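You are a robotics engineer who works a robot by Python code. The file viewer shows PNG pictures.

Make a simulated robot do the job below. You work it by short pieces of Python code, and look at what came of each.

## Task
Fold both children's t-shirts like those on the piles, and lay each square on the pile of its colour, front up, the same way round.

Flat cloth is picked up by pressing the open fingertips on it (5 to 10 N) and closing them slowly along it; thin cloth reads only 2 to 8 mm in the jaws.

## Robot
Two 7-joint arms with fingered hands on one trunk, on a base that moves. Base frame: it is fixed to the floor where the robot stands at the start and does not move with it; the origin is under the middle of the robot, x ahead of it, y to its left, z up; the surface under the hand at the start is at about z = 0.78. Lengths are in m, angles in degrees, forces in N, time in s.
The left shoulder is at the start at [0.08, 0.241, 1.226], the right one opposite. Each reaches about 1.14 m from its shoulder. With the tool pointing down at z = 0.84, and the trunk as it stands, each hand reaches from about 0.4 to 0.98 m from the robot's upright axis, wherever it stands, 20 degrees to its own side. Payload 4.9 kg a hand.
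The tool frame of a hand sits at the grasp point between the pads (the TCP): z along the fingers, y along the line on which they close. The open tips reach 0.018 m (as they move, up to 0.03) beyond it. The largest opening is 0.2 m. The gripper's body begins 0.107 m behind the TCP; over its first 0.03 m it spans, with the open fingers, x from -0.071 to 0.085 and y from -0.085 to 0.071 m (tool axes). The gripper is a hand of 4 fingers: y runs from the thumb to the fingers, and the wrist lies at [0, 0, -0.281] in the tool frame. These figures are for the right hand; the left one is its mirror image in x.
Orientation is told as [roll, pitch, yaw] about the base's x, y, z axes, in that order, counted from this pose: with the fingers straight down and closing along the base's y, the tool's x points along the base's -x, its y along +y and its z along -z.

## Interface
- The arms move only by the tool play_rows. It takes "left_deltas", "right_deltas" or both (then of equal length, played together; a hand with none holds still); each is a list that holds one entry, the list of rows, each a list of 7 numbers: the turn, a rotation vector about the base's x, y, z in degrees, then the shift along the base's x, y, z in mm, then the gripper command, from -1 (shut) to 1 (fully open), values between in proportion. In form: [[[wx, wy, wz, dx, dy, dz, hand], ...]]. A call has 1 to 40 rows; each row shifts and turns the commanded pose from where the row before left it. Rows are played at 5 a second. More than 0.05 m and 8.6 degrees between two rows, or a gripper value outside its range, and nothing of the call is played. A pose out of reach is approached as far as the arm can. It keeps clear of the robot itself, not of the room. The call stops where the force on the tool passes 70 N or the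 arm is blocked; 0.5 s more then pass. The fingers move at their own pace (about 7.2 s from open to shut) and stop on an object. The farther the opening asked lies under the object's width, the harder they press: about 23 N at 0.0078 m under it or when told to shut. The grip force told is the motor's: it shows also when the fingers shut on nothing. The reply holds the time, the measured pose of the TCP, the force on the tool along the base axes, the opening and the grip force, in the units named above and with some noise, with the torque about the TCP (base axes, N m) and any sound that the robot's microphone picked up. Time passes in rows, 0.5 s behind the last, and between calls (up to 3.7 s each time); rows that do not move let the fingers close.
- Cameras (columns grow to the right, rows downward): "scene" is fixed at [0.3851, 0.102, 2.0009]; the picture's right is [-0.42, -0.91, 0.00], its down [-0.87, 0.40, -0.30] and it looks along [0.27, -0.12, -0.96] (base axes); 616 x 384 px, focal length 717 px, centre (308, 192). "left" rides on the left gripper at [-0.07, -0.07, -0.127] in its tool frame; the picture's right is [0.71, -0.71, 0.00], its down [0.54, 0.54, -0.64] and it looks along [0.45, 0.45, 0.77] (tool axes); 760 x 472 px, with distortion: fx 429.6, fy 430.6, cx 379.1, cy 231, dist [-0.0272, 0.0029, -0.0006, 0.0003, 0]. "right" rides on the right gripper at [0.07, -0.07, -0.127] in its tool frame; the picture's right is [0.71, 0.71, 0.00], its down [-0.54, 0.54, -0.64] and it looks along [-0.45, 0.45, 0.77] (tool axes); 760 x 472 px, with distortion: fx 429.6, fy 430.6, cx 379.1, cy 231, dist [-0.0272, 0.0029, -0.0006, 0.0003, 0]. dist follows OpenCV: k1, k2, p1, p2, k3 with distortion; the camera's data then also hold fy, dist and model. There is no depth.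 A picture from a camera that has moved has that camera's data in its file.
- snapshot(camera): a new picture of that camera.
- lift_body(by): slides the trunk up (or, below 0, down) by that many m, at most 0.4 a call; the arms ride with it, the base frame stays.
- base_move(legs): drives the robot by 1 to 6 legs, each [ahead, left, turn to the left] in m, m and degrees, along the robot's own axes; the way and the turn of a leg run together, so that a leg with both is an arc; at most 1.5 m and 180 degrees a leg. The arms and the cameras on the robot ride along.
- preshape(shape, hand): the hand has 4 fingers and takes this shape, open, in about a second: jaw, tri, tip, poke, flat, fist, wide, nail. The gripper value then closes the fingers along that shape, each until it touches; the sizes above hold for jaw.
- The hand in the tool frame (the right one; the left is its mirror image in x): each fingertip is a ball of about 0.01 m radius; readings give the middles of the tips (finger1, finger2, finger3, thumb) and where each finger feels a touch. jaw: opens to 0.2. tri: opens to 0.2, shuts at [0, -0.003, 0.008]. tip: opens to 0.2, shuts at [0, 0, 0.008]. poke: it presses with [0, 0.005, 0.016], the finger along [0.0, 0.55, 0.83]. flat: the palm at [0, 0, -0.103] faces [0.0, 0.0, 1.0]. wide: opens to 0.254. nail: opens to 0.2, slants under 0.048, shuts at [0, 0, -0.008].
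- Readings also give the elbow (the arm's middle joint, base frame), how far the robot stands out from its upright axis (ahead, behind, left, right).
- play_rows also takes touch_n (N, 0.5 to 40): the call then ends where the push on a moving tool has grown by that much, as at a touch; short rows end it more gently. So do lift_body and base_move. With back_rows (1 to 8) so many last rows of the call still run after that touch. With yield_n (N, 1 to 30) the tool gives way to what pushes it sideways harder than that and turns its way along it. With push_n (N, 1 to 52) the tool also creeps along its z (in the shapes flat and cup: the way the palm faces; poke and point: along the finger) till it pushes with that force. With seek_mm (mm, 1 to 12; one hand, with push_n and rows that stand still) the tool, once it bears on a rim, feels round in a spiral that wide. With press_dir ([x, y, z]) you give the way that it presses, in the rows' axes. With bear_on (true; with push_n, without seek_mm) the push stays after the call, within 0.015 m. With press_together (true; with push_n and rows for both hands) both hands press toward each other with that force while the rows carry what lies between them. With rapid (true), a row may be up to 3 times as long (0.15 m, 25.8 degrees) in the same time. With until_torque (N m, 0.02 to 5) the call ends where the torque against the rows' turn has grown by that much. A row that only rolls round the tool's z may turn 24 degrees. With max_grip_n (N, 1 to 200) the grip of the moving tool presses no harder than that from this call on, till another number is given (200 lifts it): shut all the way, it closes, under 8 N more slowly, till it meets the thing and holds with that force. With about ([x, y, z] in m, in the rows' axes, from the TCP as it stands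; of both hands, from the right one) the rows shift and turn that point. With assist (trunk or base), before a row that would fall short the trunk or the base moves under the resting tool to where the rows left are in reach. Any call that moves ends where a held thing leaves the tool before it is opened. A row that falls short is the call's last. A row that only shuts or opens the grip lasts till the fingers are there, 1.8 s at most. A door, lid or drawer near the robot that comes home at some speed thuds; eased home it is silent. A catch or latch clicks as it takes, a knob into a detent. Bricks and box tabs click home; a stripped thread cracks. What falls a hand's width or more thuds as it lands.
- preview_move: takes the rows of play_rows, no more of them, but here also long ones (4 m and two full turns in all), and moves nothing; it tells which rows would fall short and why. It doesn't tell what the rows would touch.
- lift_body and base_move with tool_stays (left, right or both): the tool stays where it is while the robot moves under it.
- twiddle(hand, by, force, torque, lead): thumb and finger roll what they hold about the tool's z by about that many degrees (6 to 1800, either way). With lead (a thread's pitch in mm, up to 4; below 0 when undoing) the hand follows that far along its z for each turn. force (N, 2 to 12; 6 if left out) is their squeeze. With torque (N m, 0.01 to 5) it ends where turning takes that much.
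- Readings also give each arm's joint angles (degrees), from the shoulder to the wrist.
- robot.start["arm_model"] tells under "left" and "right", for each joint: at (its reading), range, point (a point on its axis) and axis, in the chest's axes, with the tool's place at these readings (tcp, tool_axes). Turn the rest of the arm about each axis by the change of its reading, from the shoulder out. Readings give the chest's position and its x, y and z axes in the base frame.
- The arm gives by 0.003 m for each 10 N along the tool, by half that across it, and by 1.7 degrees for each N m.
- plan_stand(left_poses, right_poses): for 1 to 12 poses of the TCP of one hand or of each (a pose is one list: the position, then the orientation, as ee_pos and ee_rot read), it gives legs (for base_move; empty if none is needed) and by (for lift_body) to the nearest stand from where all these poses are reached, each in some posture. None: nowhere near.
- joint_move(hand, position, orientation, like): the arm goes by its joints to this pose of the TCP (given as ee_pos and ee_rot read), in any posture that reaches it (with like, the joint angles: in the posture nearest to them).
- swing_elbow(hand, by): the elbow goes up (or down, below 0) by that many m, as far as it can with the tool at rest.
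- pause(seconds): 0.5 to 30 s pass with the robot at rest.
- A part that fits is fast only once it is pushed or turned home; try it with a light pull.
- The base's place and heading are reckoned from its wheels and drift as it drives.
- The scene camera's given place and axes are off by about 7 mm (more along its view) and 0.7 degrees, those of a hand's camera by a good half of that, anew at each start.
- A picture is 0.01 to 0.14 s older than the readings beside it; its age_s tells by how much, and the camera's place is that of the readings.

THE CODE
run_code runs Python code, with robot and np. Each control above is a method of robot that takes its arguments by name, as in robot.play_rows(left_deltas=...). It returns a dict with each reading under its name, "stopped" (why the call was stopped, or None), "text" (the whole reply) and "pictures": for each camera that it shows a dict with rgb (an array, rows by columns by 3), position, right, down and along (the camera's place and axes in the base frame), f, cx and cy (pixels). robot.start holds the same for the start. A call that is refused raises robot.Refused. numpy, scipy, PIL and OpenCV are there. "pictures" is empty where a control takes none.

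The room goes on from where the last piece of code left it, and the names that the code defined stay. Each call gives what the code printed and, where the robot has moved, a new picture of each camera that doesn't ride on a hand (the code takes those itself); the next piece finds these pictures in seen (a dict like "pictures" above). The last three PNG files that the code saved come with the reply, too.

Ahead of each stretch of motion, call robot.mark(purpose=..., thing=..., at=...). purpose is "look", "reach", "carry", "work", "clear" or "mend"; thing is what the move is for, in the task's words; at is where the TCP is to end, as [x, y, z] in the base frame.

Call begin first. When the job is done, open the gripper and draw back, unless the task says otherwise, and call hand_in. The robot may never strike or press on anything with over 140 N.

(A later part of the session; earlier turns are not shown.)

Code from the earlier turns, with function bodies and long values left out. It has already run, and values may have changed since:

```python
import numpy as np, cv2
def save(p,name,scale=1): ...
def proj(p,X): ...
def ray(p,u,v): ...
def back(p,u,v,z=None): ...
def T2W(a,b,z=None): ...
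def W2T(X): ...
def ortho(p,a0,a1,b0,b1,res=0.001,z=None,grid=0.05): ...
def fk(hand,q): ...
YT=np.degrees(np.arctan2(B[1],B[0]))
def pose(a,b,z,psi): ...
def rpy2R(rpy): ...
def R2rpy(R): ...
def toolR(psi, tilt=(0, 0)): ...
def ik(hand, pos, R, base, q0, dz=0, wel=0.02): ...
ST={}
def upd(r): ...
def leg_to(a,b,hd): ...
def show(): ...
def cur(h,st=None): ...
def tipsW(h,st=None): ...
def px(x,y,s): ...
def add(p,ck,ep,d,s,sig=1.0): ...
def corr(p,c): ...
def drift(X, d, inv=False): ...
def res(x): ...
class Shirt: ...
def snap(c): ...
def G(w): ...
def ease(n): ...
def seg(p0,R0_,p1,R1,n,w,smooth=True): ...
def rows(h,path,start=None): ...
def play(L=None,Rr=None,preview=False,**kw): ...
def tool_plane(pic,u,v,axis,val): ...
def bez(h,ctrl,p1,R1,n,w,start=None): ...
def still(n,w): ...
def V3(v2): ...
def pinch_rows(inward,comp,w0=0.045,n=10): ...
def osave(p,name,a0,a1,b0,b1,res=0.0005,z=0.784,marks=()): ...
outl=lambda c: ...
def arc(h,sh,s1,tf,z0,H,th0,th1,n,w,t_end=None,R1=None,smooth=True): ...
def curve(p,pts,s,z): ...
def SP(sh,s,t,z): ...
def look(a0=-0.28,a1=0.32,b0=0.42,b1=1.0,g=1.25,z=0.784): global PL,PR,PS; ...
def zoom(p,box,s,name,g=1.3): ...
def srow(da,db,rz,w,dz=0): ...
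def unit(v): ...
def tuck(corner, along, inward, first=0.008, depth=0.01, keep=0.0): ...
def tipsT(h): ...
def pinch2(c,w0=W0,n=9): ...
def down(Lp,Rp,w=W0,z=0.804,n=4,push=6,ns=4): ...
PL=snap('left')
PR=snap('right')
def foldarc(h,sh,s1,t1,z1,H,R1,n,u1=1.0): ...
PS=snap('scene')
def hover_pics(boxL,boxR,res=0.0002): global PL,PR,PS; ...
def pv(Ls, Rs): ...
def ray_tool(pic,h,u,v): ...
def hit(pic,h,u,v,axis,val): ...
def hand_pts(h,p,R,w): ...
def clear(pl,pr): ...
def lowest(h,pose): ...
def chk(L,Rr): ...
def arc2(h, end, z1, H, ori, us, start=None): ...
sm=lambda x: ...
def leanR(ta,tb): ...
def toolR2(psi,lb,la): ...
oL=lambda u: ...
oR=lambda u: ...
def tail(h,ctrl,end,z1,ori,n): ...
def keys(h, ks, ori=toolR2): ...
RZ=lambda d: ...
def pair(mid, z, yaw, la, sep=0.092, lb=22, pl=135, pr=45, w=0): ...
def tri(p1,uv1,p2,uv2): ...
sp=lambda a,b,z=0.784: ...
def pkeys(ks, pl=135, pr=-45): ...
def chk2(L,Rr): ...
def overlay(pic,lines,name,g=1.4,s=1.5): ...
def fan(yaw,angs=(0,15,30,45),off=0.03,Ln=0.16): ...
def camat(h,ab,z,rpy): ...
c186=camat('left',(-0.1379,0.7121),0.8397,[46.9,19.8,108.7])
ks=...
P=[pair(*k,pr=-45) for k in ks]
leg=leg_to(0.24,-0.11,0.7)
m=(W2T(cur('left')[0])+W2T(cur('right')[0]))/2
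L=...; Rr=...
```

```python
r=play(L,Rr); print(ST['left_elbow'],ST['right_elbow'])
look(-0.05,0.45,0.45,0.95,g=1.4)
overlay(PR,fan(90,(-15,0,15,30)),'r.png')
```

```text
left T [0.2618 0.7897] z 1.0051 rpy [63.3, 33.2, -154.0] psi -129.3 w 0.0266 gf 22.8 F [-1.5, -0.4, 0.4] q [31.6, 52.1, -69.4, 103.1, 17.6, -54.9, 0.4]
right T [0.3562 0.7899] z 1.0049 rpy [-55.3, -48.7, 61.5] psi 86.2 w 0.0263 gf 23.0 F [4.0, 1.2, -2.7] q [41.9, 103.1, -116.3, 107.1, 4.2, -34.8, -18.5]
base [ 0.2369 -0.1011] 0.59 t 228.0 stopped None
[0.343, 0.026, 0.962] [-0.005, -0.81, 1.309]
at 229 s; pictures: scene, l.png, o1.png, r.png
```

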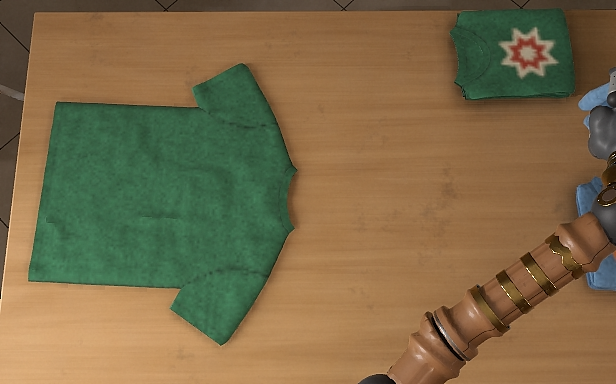

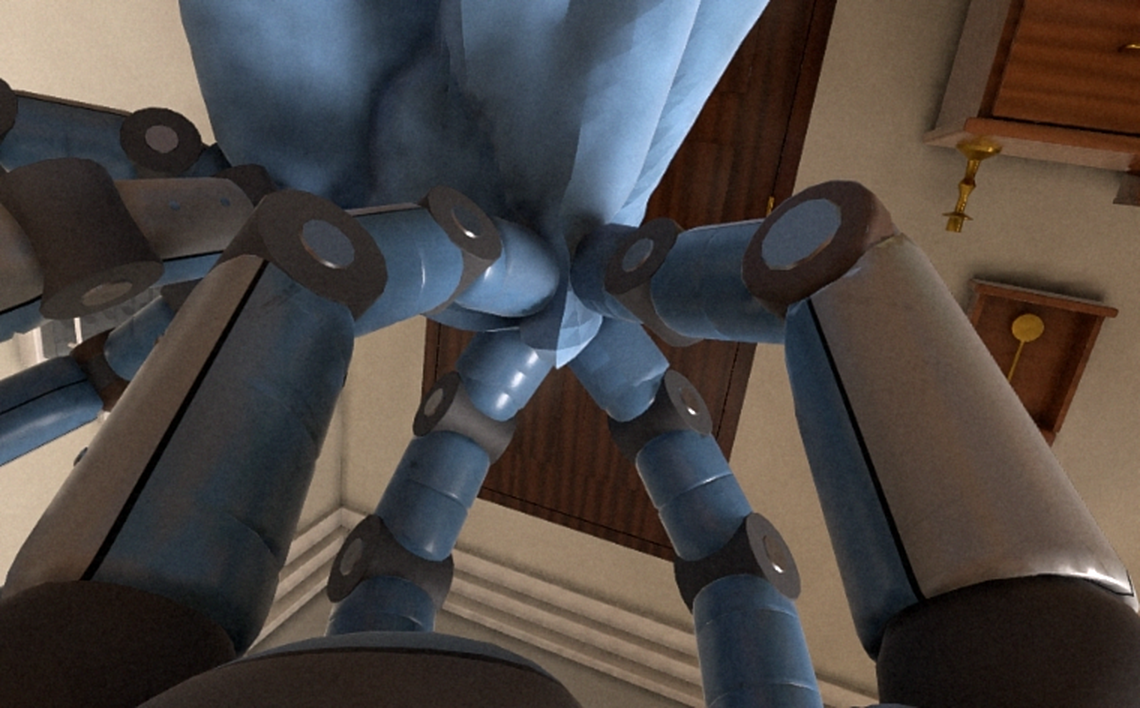

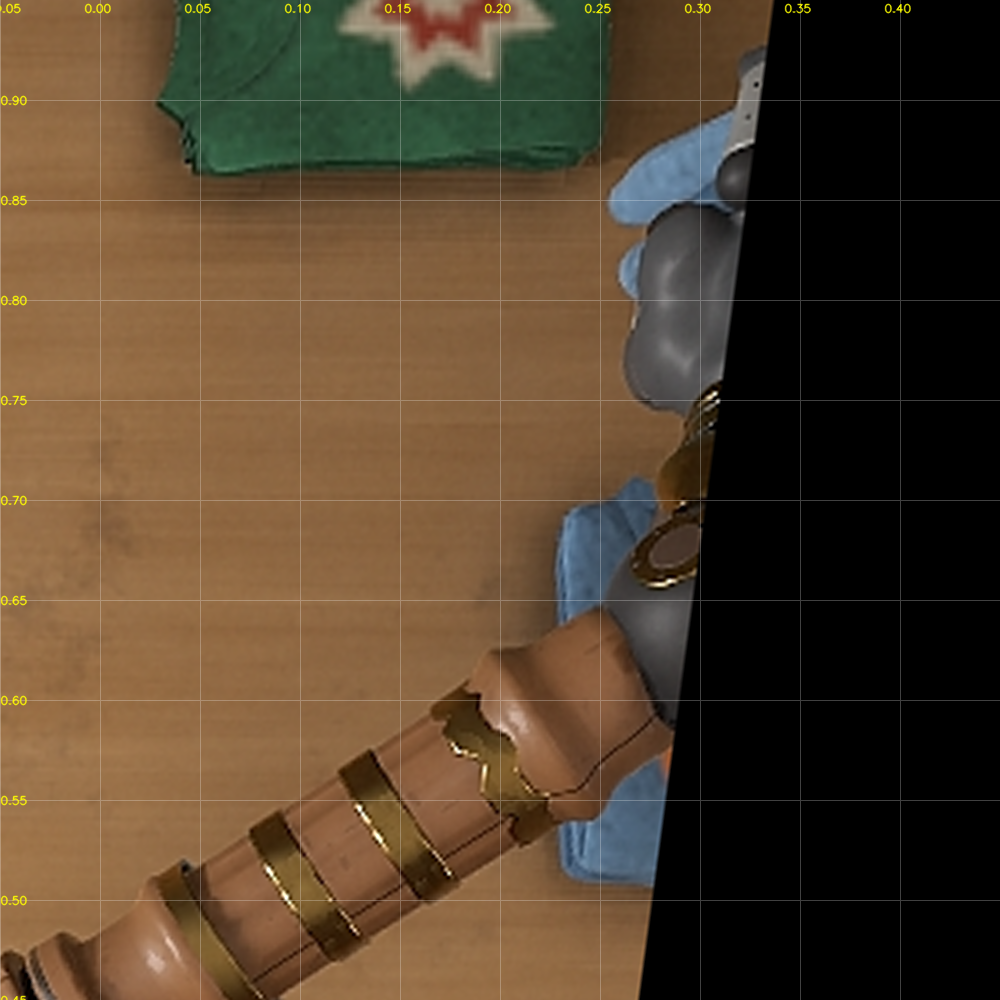

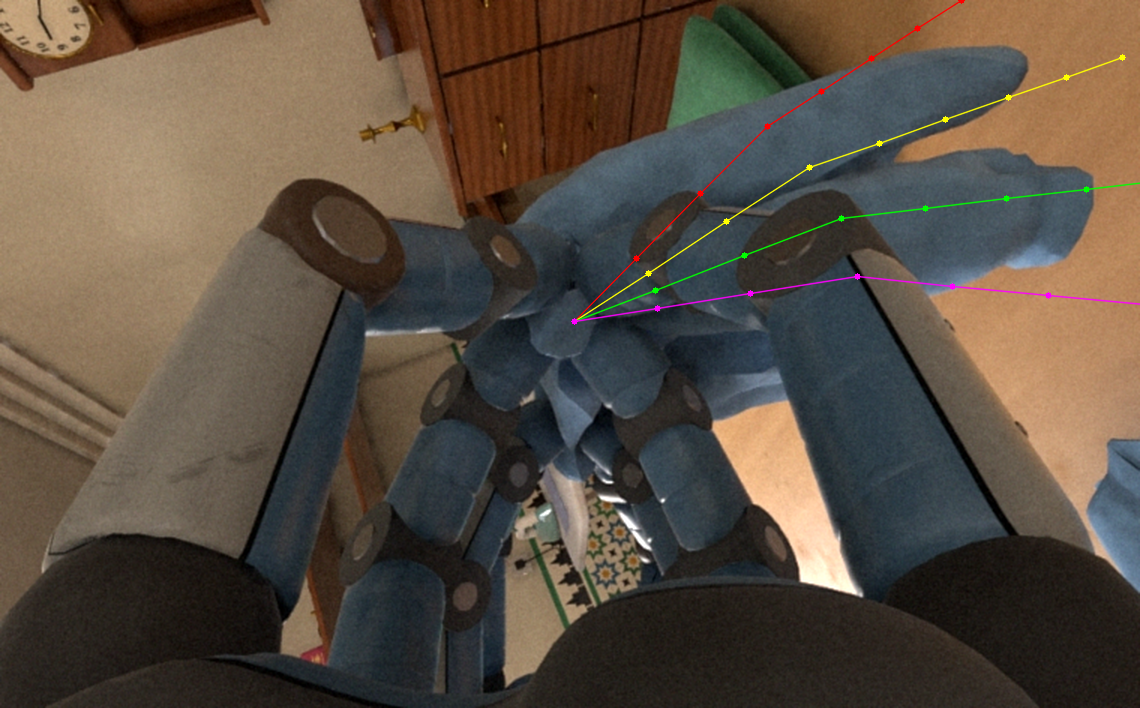

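```python
def armclear(h,path,base=None):
    # least distance of elbow and forearm axis from the table top (box), by my IK from the present joints
    x,y,hh=ST['robot x, y, heading']; bb=(*W2T([x,y]),hh-YT) if base is None else base
    q=np.array(ST[h+'_joint angles']); out=[]
    for p,R,w in path:
        q,e,el=ik(h,p,R,bb,q); wr=p-0.281*R[:,2]; wr=np.r_[W2T(wr),wr[2]]
        pts=np.array([el+(wr-el)*t for t in np.linspace(0,1,12)])
        c=np.clip(pts,[-0.77,0.34,0.7],[0.42,1.045,0.78]); out.append(np.linalg.norm(pts-c,axis=1).min())
    return np.round(out,3).tolist(),q.round(0),el.round(3)
L,Rr=pkeys([(0,0.309,0.790,1.005,90,-66,0.095,22,-22,0,0),(4,0.308,0.762,0.962,90,-66,0.095,22,-22,0,0),(9,0.308,0.705,0.922,90,-65,0.095,22,-22,0,0),(14,0.309,0.635,0.890,90,-62,0.095,22,-22,0,0),(18,0.310,0.595,0.872,90,-58,0.095,22,-22,0,0)],pl=134.5)
chk2(L,Rr); print(armclear('left',L))
r=play(L,Rr,preview=True)
```

```text
clear [0.018, 0.018, 0.018, 0.018, 0.018, 0.018, 0.018, 0.018, 0.018, 0.018, 0.018, 0.018, 0.018, 0.018, 0.018, 0.018, 0.018, 0.018]
low L 0.832 R 0.834
left max step 1.1 16.3
right max step 1.1 16.3
([0.178, 0.17, 0.164, 0.158, 0.153, 0.149, 0.146, 0.145, 0.143, 0.143, 0.143, 0.144, 0.146, 0.148, 0.15, 0.152, 0.154, 0.156], array([ 47.,  31., -89., 124.,   3., -67.,   0.]), array([-0.158,  0.166,  0.839]))
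every row is in reach
left fingertips at the last pose, as now bent (base frame): [[0.42, -0.494, 0.864], [0.43, -0.5, 0.881], [0.443, -0.485, 0.877], [0.435, -0.48, 0.859]]
right fingertips at the last pose, as now bent (base frame): [[0.388, -0.579, 0.861], [0.391, -0.56, 0.867], [0.402, -0.566, 0.883], [0.398, -0.585, 0.877]]
at 230 s; pictures: scene
```

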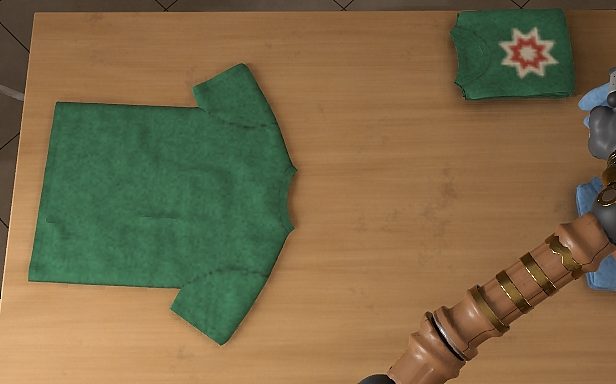

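```python
L,Rr=pkeys([(0,0.309,0.790,1.005,90,-66,0.095,22,-22,0,0),(4,0.308,0.760,0.971,90,-66,0.095,22,-22,0,0),(7,0.308,0.725,0.944,90,-66,0.095,22,-22,0,0),(10,0.308,0.685,0.921,90,-65,0.095,22,-22,0,0),(14,0.309,0.635,0.893,90,-62,0.095,22,-22,0,0),(18,0.310,0.598,0.872,90,-58,0.095,22,-22,0,0)],pl=134.5)
r=play(L,Rr); print(ST['left_elbow'],ST['right_elbow'])
look(0.05,0.45,0.45,0.85,g=1.4)
```

```text
left T [0.263  0.5982] z 0.8721 rpy [56.3, 27.6, -156.9] psi -132.2 w 0.0266 gf 22.7 F [-1.2, -1.8, -0.2] q [52.6, 30.7, -90.8, 124.2, 5.5, -64.4, -1.0]
right T [0.3576 0.5983] z 0.8725 rpy [-42.6, -48.0, 52.2] psi 76.9 w 0.0263 gf 23.3 F [3.9, 0.9, -2.3] q [50.2, 92.6, -124.5, 128.6, -4.1, -50.5, -19.5]
base [ 0.2369 -0.1011] 0.59 t 234.7 stopped None
[0.199, 0.089, 0.84] [-0.063, -0.845, 1.222]
at 235 s; pictures: scene, l.png, r.png, o1.png
```

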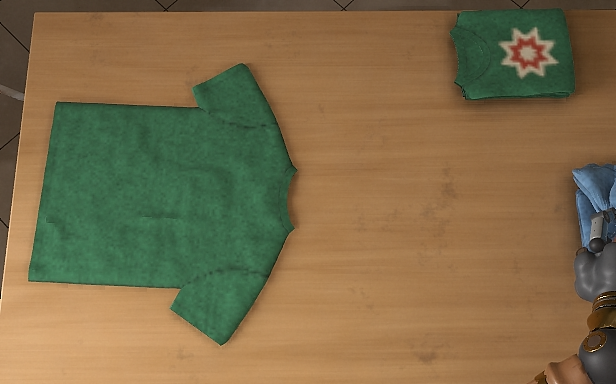

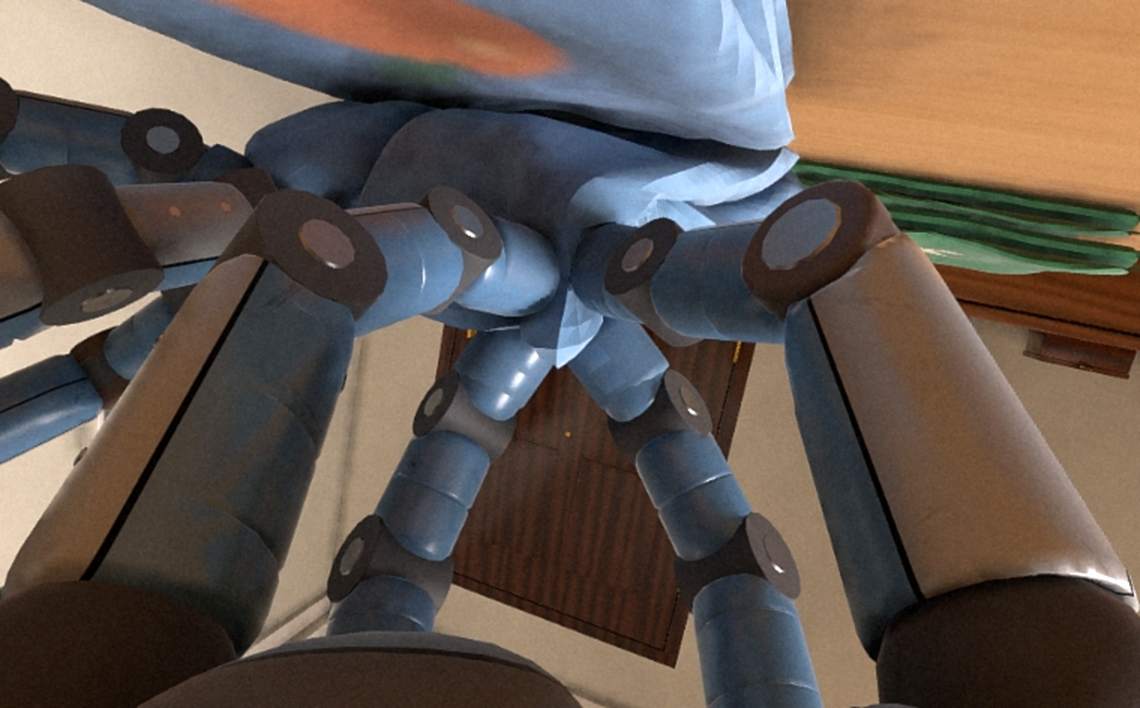

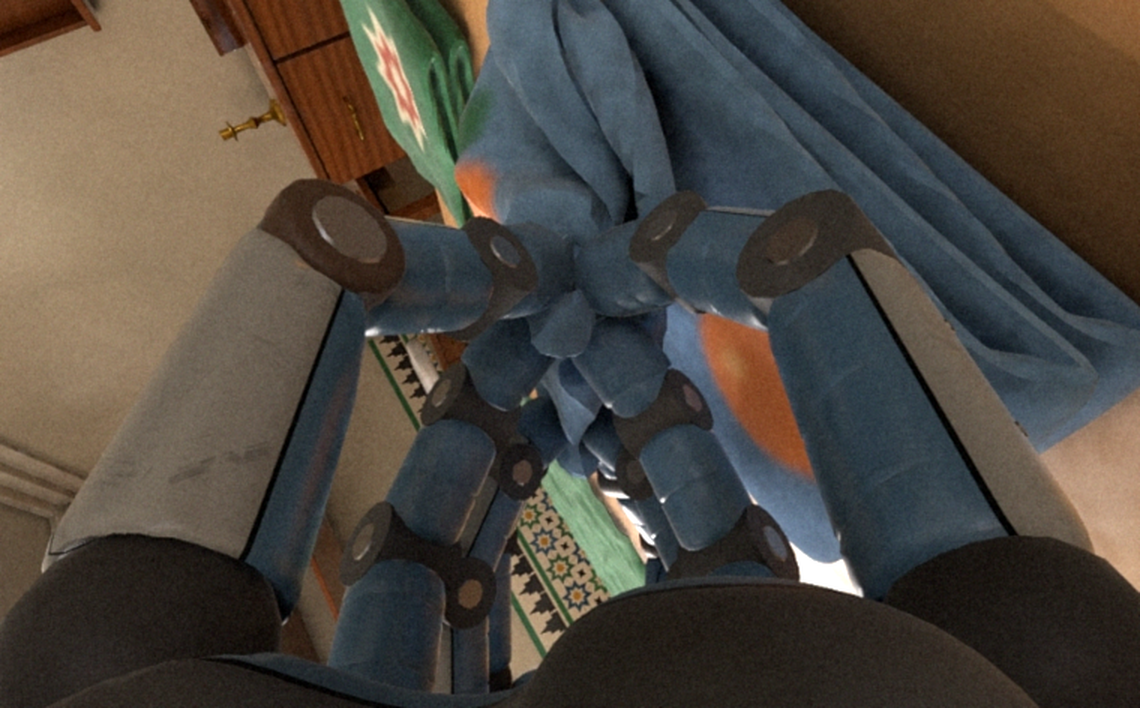

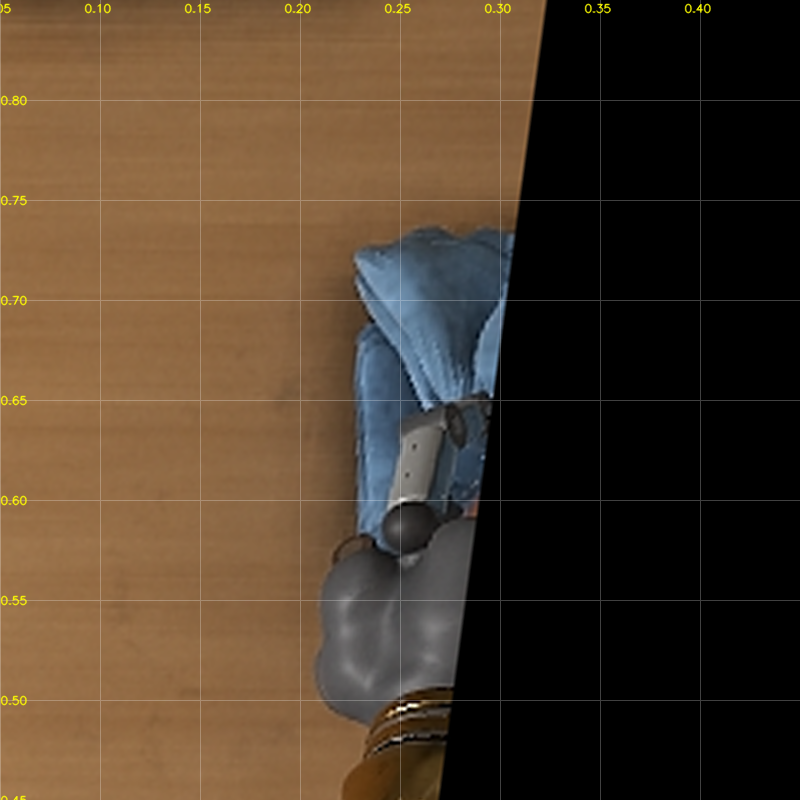

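```python
L,Rr=pkeys([(0,0.310,0.598,0.872,90,-58,0.095,22,-22,0,0),(3,0.310,0.577,0.862,90,-55,0.095,22,-22,0,0),(6,0.310,0.560,0.853,90,-52,0.095,22,-22,0,0)],pl=134.5)
chk2(L,Rr); print(armclear('left',L))
r=play(L,Rr); print(ST['left_elbow'],ST['right_elbow'])
look(0.05,0.45,0.45,0.85,g=1.4)
osave(PS,'o1.png',0.15,0.35,0.48,0.78,0.0003,z=0.815)
```

```text
clear [0.018, 0.018, 0.018, 0.018, 0.018, 0.018]
low L 0.82 R 0.82
left max step 1.1 8.5
right max step 1.0 8.7
([0.157, 0.159, 0.16, 0.162, 0.163, 0.164], array([ 50.,  30., -91., 126.,   6., -73.,   0.]), array([-0.155,  0.151,  0.831]))
left T [0.2623 0.5602] z 0.8531 rpy [51.2, 23.7, -159.7] psi -135.0 w 0.0266 gf 23.0 F [-3.0, 0.9, -0.6] q [55.9, 30.1, -94.5, 127.4, 9.0, -69.8, -0.7]
right T [0.3576 0.5599] z 0.8531 rpy [-34.7, -46.3, 46.4] psi 71.1 w 0.0263 gf 23.4 F [3.7, 0.7, -0.2] q [50.3, 93.4, -126.1, 131.9, 0.2, -51.0, -19.4]
base [ 0.2369 -0.1011] 0.59 t 239.2 stopped None
[0.189, 0.098, 0.837] [-0.065, -0.846, 1.228]
at 239 s; pictures: scene, l.png, r.png, o1.png
```

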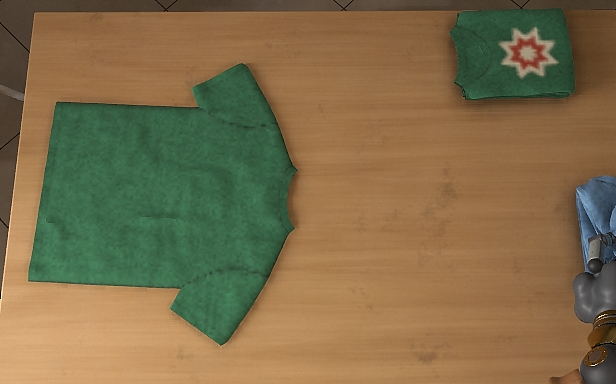

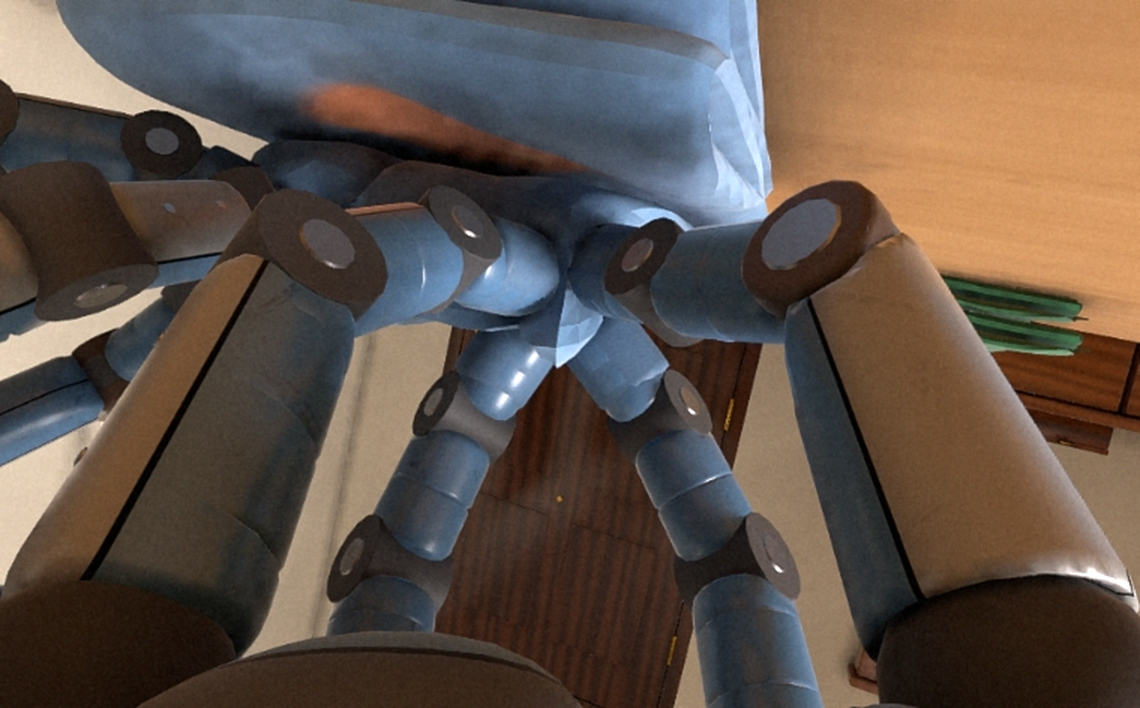

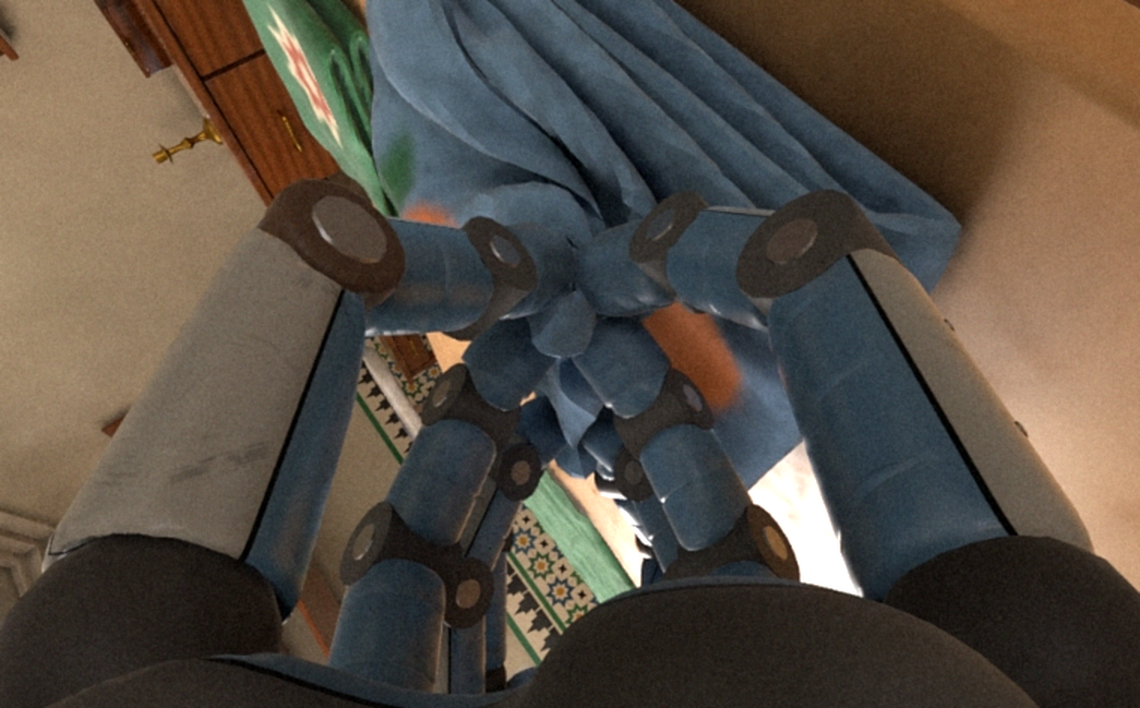

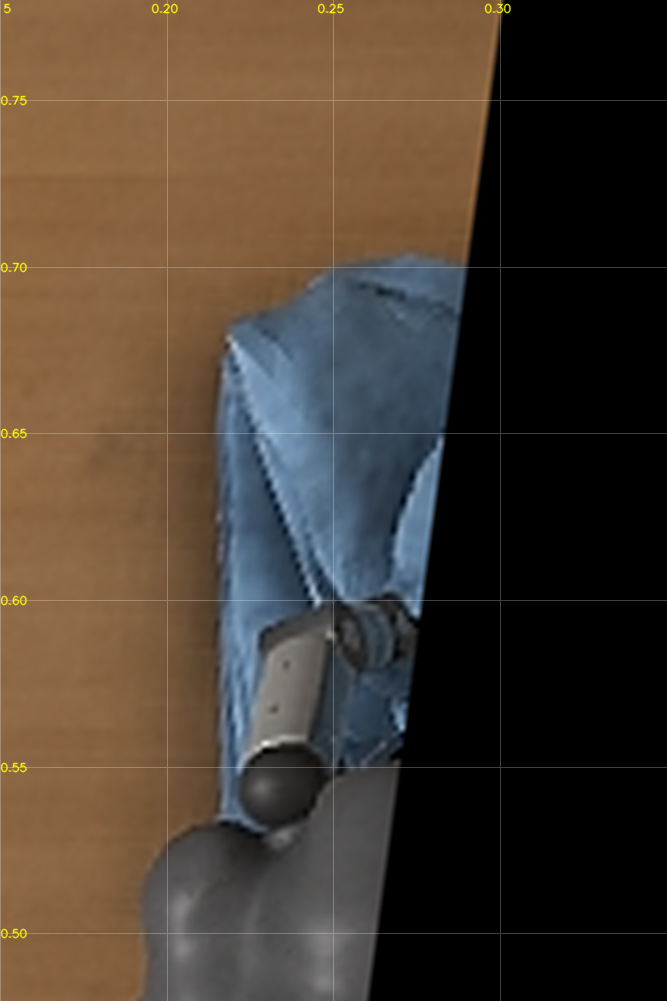

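```python
L,Rr=pkeys([(0,0.310,0.560,0.853,90,-52,0.095,22,-22,0,0.036),(3,0.310,0.559,0.853,90,-46,0.100,22,-22,0,0.042),(6,0.310,0.555,0.853,90,-28,0.112,20,-20,0,0.042),(10,0.309,0.528,0.848,90,-12,0.150,12,-12,0,0.042),(14,0.309,0.495,0.842,90,-4,0.200,5,-5,0,0.042),(18,0.309,0.485,0.905,90,0,0.215,0,0,0,0.042)],pl=134.5)
chk2(L,Rr); print([round(lowest('left',x),3) for x in L]); print(armclear('left',L))
r=play(L,Rr,preview=True)
assert 'every row is in reach' in r['text']
robot.mark(purpose='clear',thing='blue t-shirt on its pile',at=[float(x) for x in L[-1][0]])
r=play(L,Rr); print(ST['left_elbow'],ST['right_elbow'])
look(0.05,0.45,0.45,0.85,g=1.4)
osave(PS,'o1.png',0.15,0.35,0.48,0.78,0.0003,z=0.82)
```

```text
clear [0.011, 0.012, 0.014, 0.016, 0.018, 0.021, 0.025, 0.031, 0.037, 0.043, 0.053, 0.064, 0.074, 0.081, 0.084, 0.086, 0.088, 0.087]
low L 0.813 R 0.813
left max step 7.0 23.6
right max step 7.0 23.6
[np.float64(0.813), np.float64(0.813), np.float64(0.814), np.float64(0.816), np.float64(0.818), np.float64(0.819), np.float64(0.82), np.float64(0.821), np.float64(0.821), np.float64(0.821), np.float64(0.821), np.float64(0.821), np.float64(0.82), np.float64(0.821), np.float64(0.827), np.float64(0.842), np.float64(0.863), np.float64(0.887)]
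([0.164, 0.163, 0.16, 0.155, 0.148, 0.142, 0.141, 0.142, 0.159, 0.18, 0.198, 0.215, 0.23, 0.244, 0.26, 0.284, 0.312, 0.341], array([  29.,   77.,  -85.,  112.,   79., -100.,   35.]), array([-0.195,  0.38 ,  1.121]))
every row is in reach
left fingertips at the last pose, as now bent (base frame): [[0.342, -0.39, 0.902], [0.36, -0.4, 0.901], [0.368, -0.381, 0.902], [0.351, -0.371, 0.901]]
right fingertips at the last pose, as now bent (base frame): [[0.254, -0.584, 0.902], [0.265, -0.567, 0.902], [0.282, -0.577, 0.901], [0.272, -0.594, 0.902]]
left T [0.2019 0.4842] z 0.9044 rpy [0.4, -0.1, -160.3] psi -135.6 w 0.0395 gf 0.1 F [-2.8, -0.1, -0.7] q [32.3, 68.3, -79.2, 114.3, 73.6, -106.5, 31.0]
right T [0.4166 0.485 ] z 0.9048 rpy [-0.1, 0.0, 20.6] psi 45.3 w 0.0412 gf 0.0 F [1.6, 1.5, -0.6] q [41.9, 112.5, -111.7, 119.2, 100.2, -62.0, -64.2]
base [ 0.2369 -0.1011] 0.59 t 244.1 stopped None
[0.399, 0.036, 1.067] [-0.012, -0.791, 1.382]
at 244 s; pictures: scene, l.png, r.png, o1.png
```

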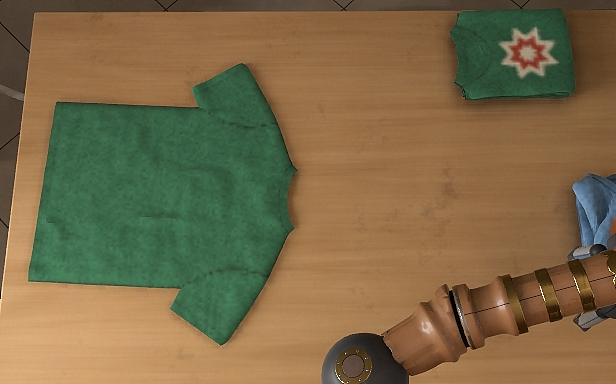

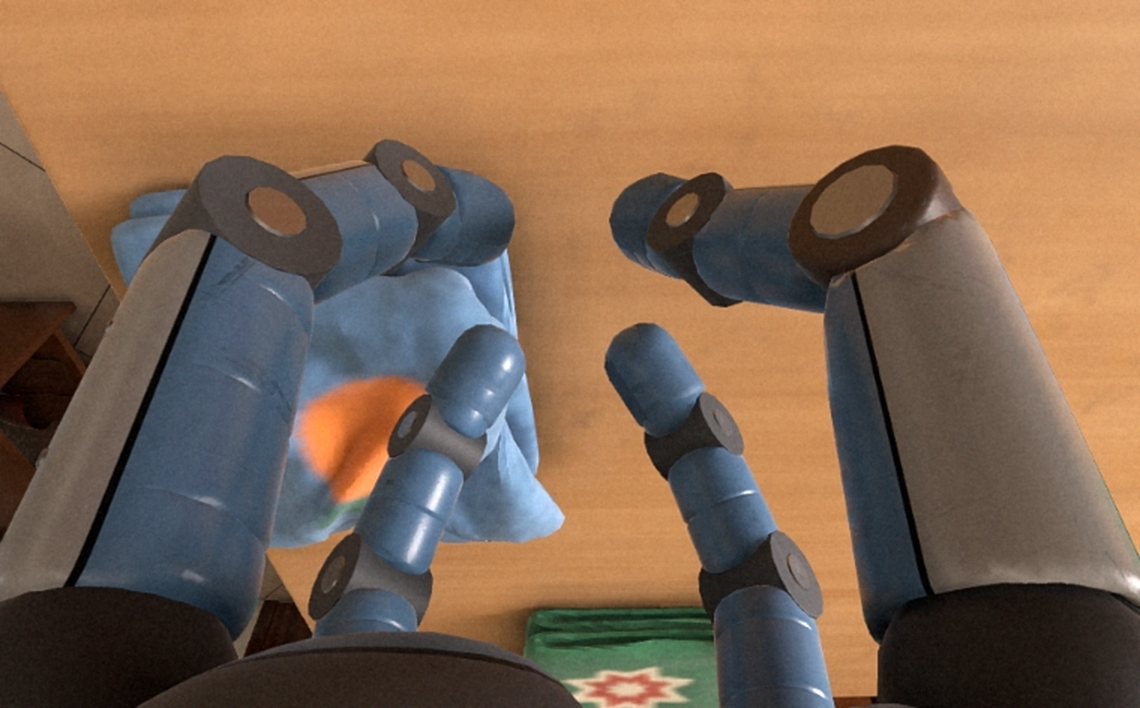

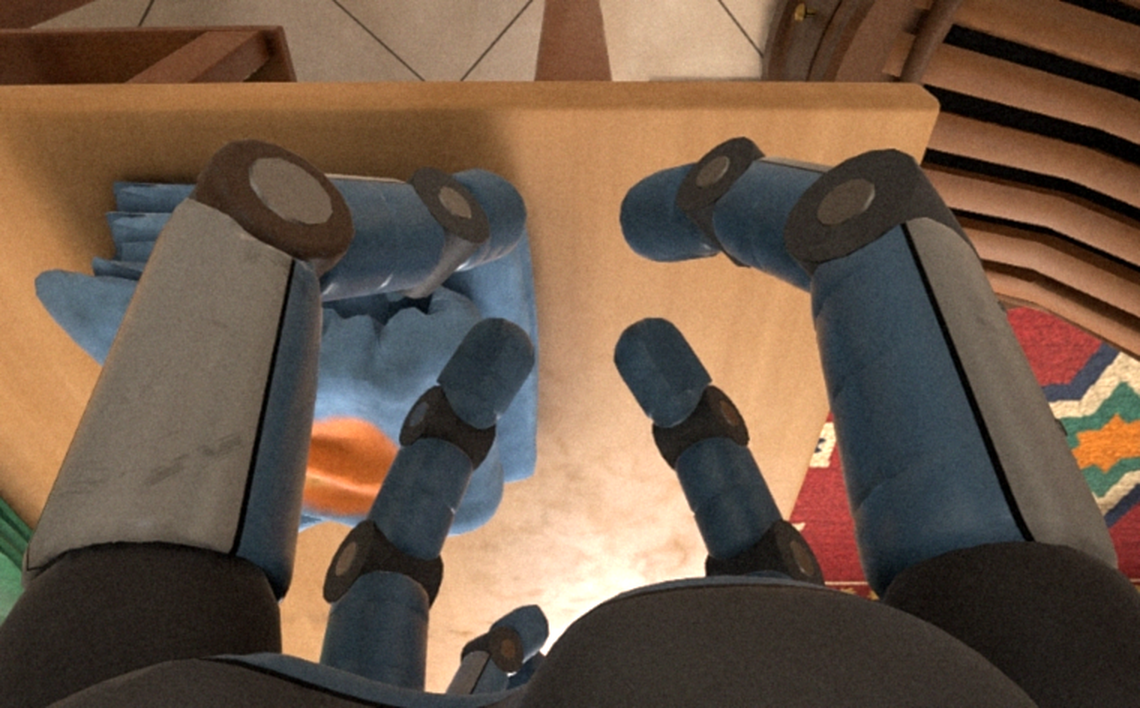

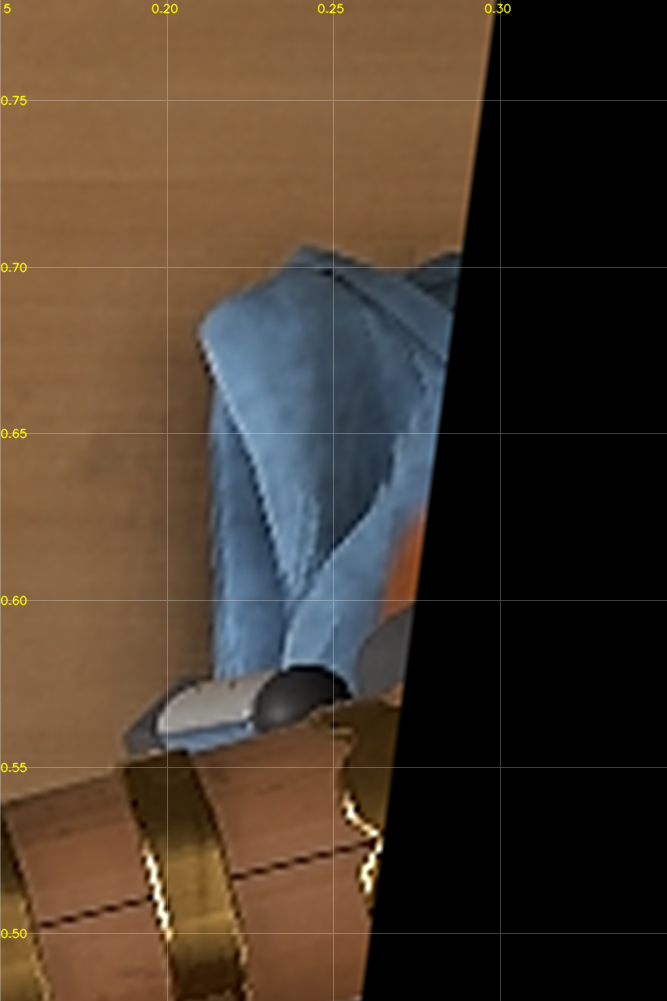

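```python
pile=np.array([(0.222,0.513),(0.392,0.516),(0.390,0.69),(0.349,0.708),(0.254,0.705),(0.218,0.68),(0.222,0.513)])
for P,nm,g in [(PL,'l.png',1.5),(PR,'r.png',1.8)]:
    q=dict(P); q['rgb']=np.clip(P['rgb']*g,0,255); osave(q,nm,0.17,0.44,0.47,0.76,0.0003,z=0.83,marks=[pile])
print('shoulder L',tri(PL,np.array((563,520))/1.5,PS,proj(PS,T2W(0.21,0.681,0.82))))
print('orange',tri(PL,np.array((365,432))/1.5,PR,np.array((345,466))/1.5))
zoom(PR,(0,90,380,380),3,'r2.png',1.8)
```

```text
shoulder L (array([0.2062, 0.6781, 0.8289]), 0.0005)
orange (array([0.2878, 0.5876, 0.8483]), 0.0019)
at 244 s; pictures: l.png, r.png, r2.png
```

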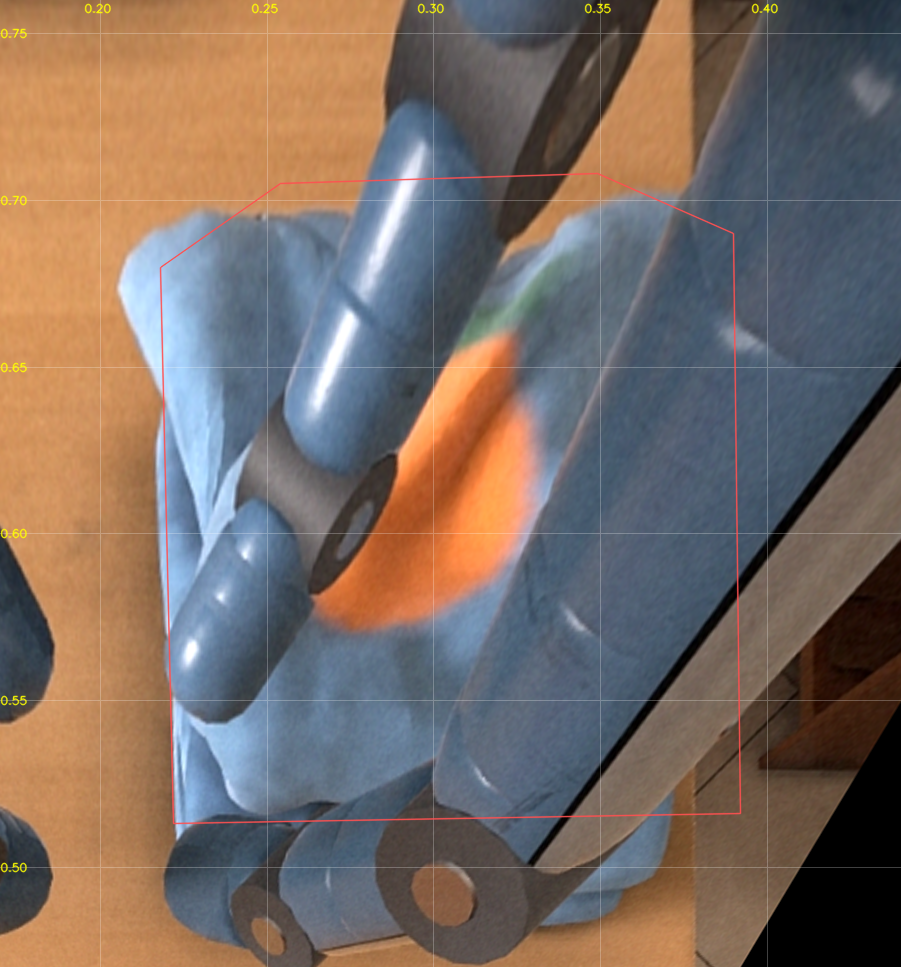

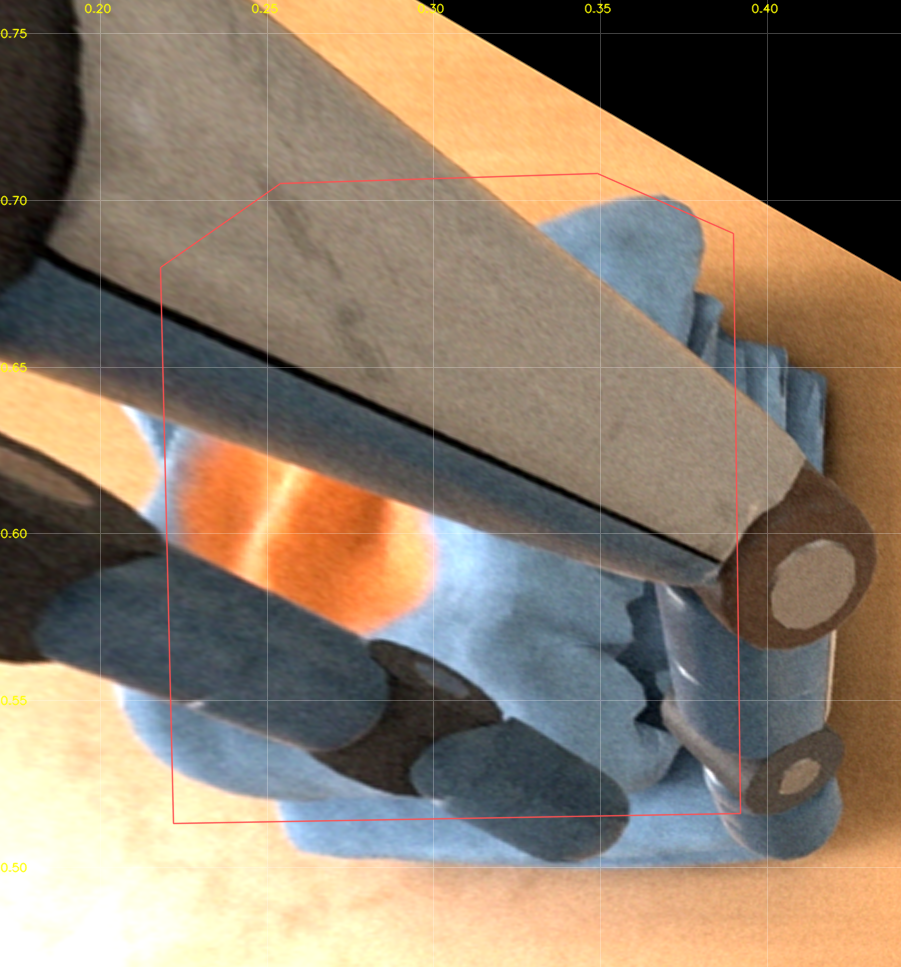

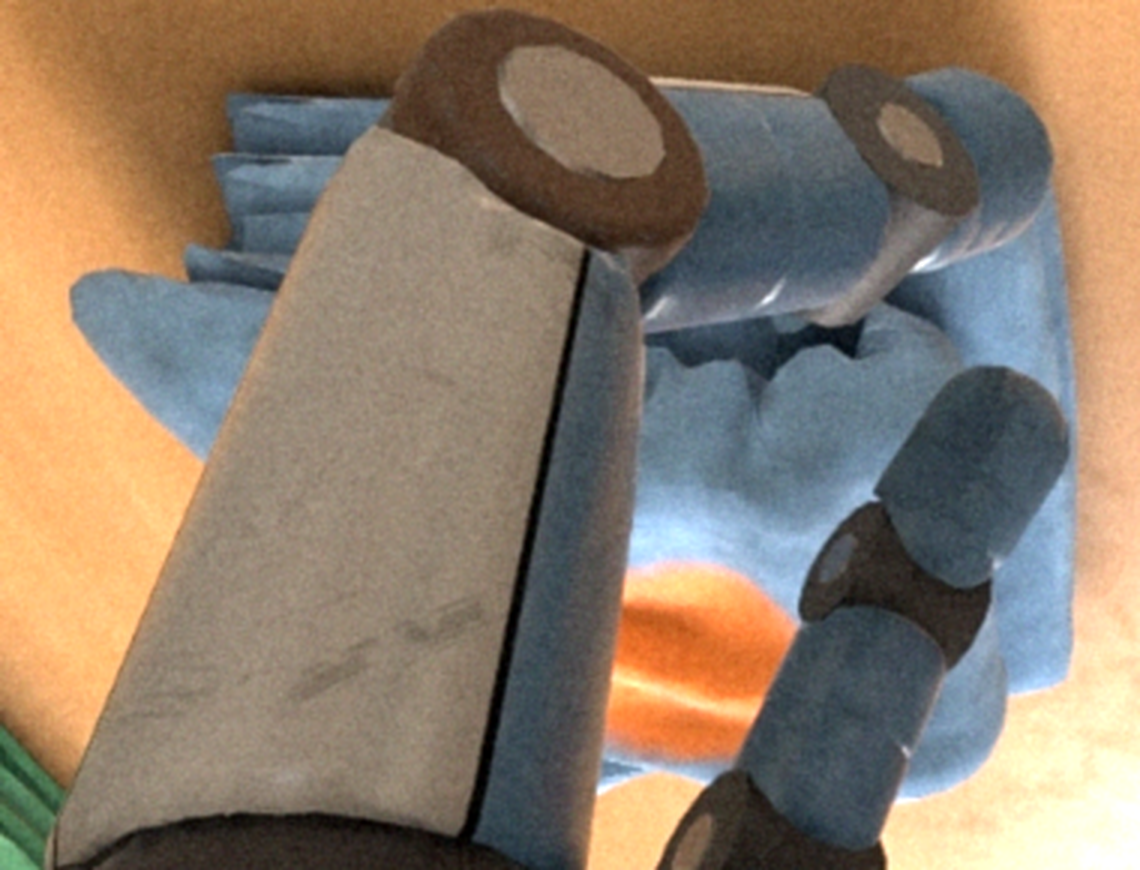

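```python
n=11
Rr=bez('right',[T2W(0.34,0.56,0.92),T2W(0.302,0.595,0.90)],T2W(0.302,0.595,0.868),toolR(45),n,0.036)
L=seg(*cur('left'),T2W(0.07,0.64,0.92),toolR(222),n,0.047)
chk(L,Rr)
r=play(L,Rr,preview=True)
assert 'every row is in reach' in r['text']
robot.mark(purpose='work',thing='blue t-shirt, smooth it flat on the pile',at=[float(x) for x in T2W(0.302,0.595,0.84)])
r=play(L,Rr)
look(0.05,0.45,0.45,0.85,g=1.5)
osave(PS,'o1.png',0.15,0.35,0.48,0.78,0.0003,z=0.83)
```

```text
clear [0.082, 0.076, 0.071, 0.067, 0.066, 0.068, 0.074, 0.082, 0.094, 0.105, 0.113]
low L 0.887 R 0.85
left max step 0.3 23.2
right max step 0.0 24.4
every row is in reach
left fingertips at the last pose, as now bent (base frame): [[0.523, -0.34, 0.911], [0.562, -0.359, 0.912], [0.581, -0.322, 0.913], [0.544, -0.302, 0.913]]
right fingertips at the last pose, as now bent (base frame): [[0.386, -0.533, 0.86], [0.404, -0.494, 0.86], [0.443, -0.512, 0.86], [0.425, -0.552, 0.86]]
left T [0.0697 0.6402] z 0.9204 rpy [-0.2, 0.0, -162.5] psi -137.8 w 0.0451 gf 0.1 F [-4.1, -0.1, -0.4] q [37.5, 78.6, -81.0, 91.0, 79.0, -98.1, 3.4]
right T [0.3018 0.5947] z 0.8681 rpy [0.1, 0.2, 20.1] psi 44.8 w 0.0353 gf 0.0 F [4.6, 1.9, 0.9] q [24.4, 101.1, -111.2, 94.6, 99.6, -69.4, -67.8]
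base [ 0.2369 -0.1011] 0.59 t 246.8 stopped None
at 247 s; pictures: scene, l.png, r.png, o1.png
```

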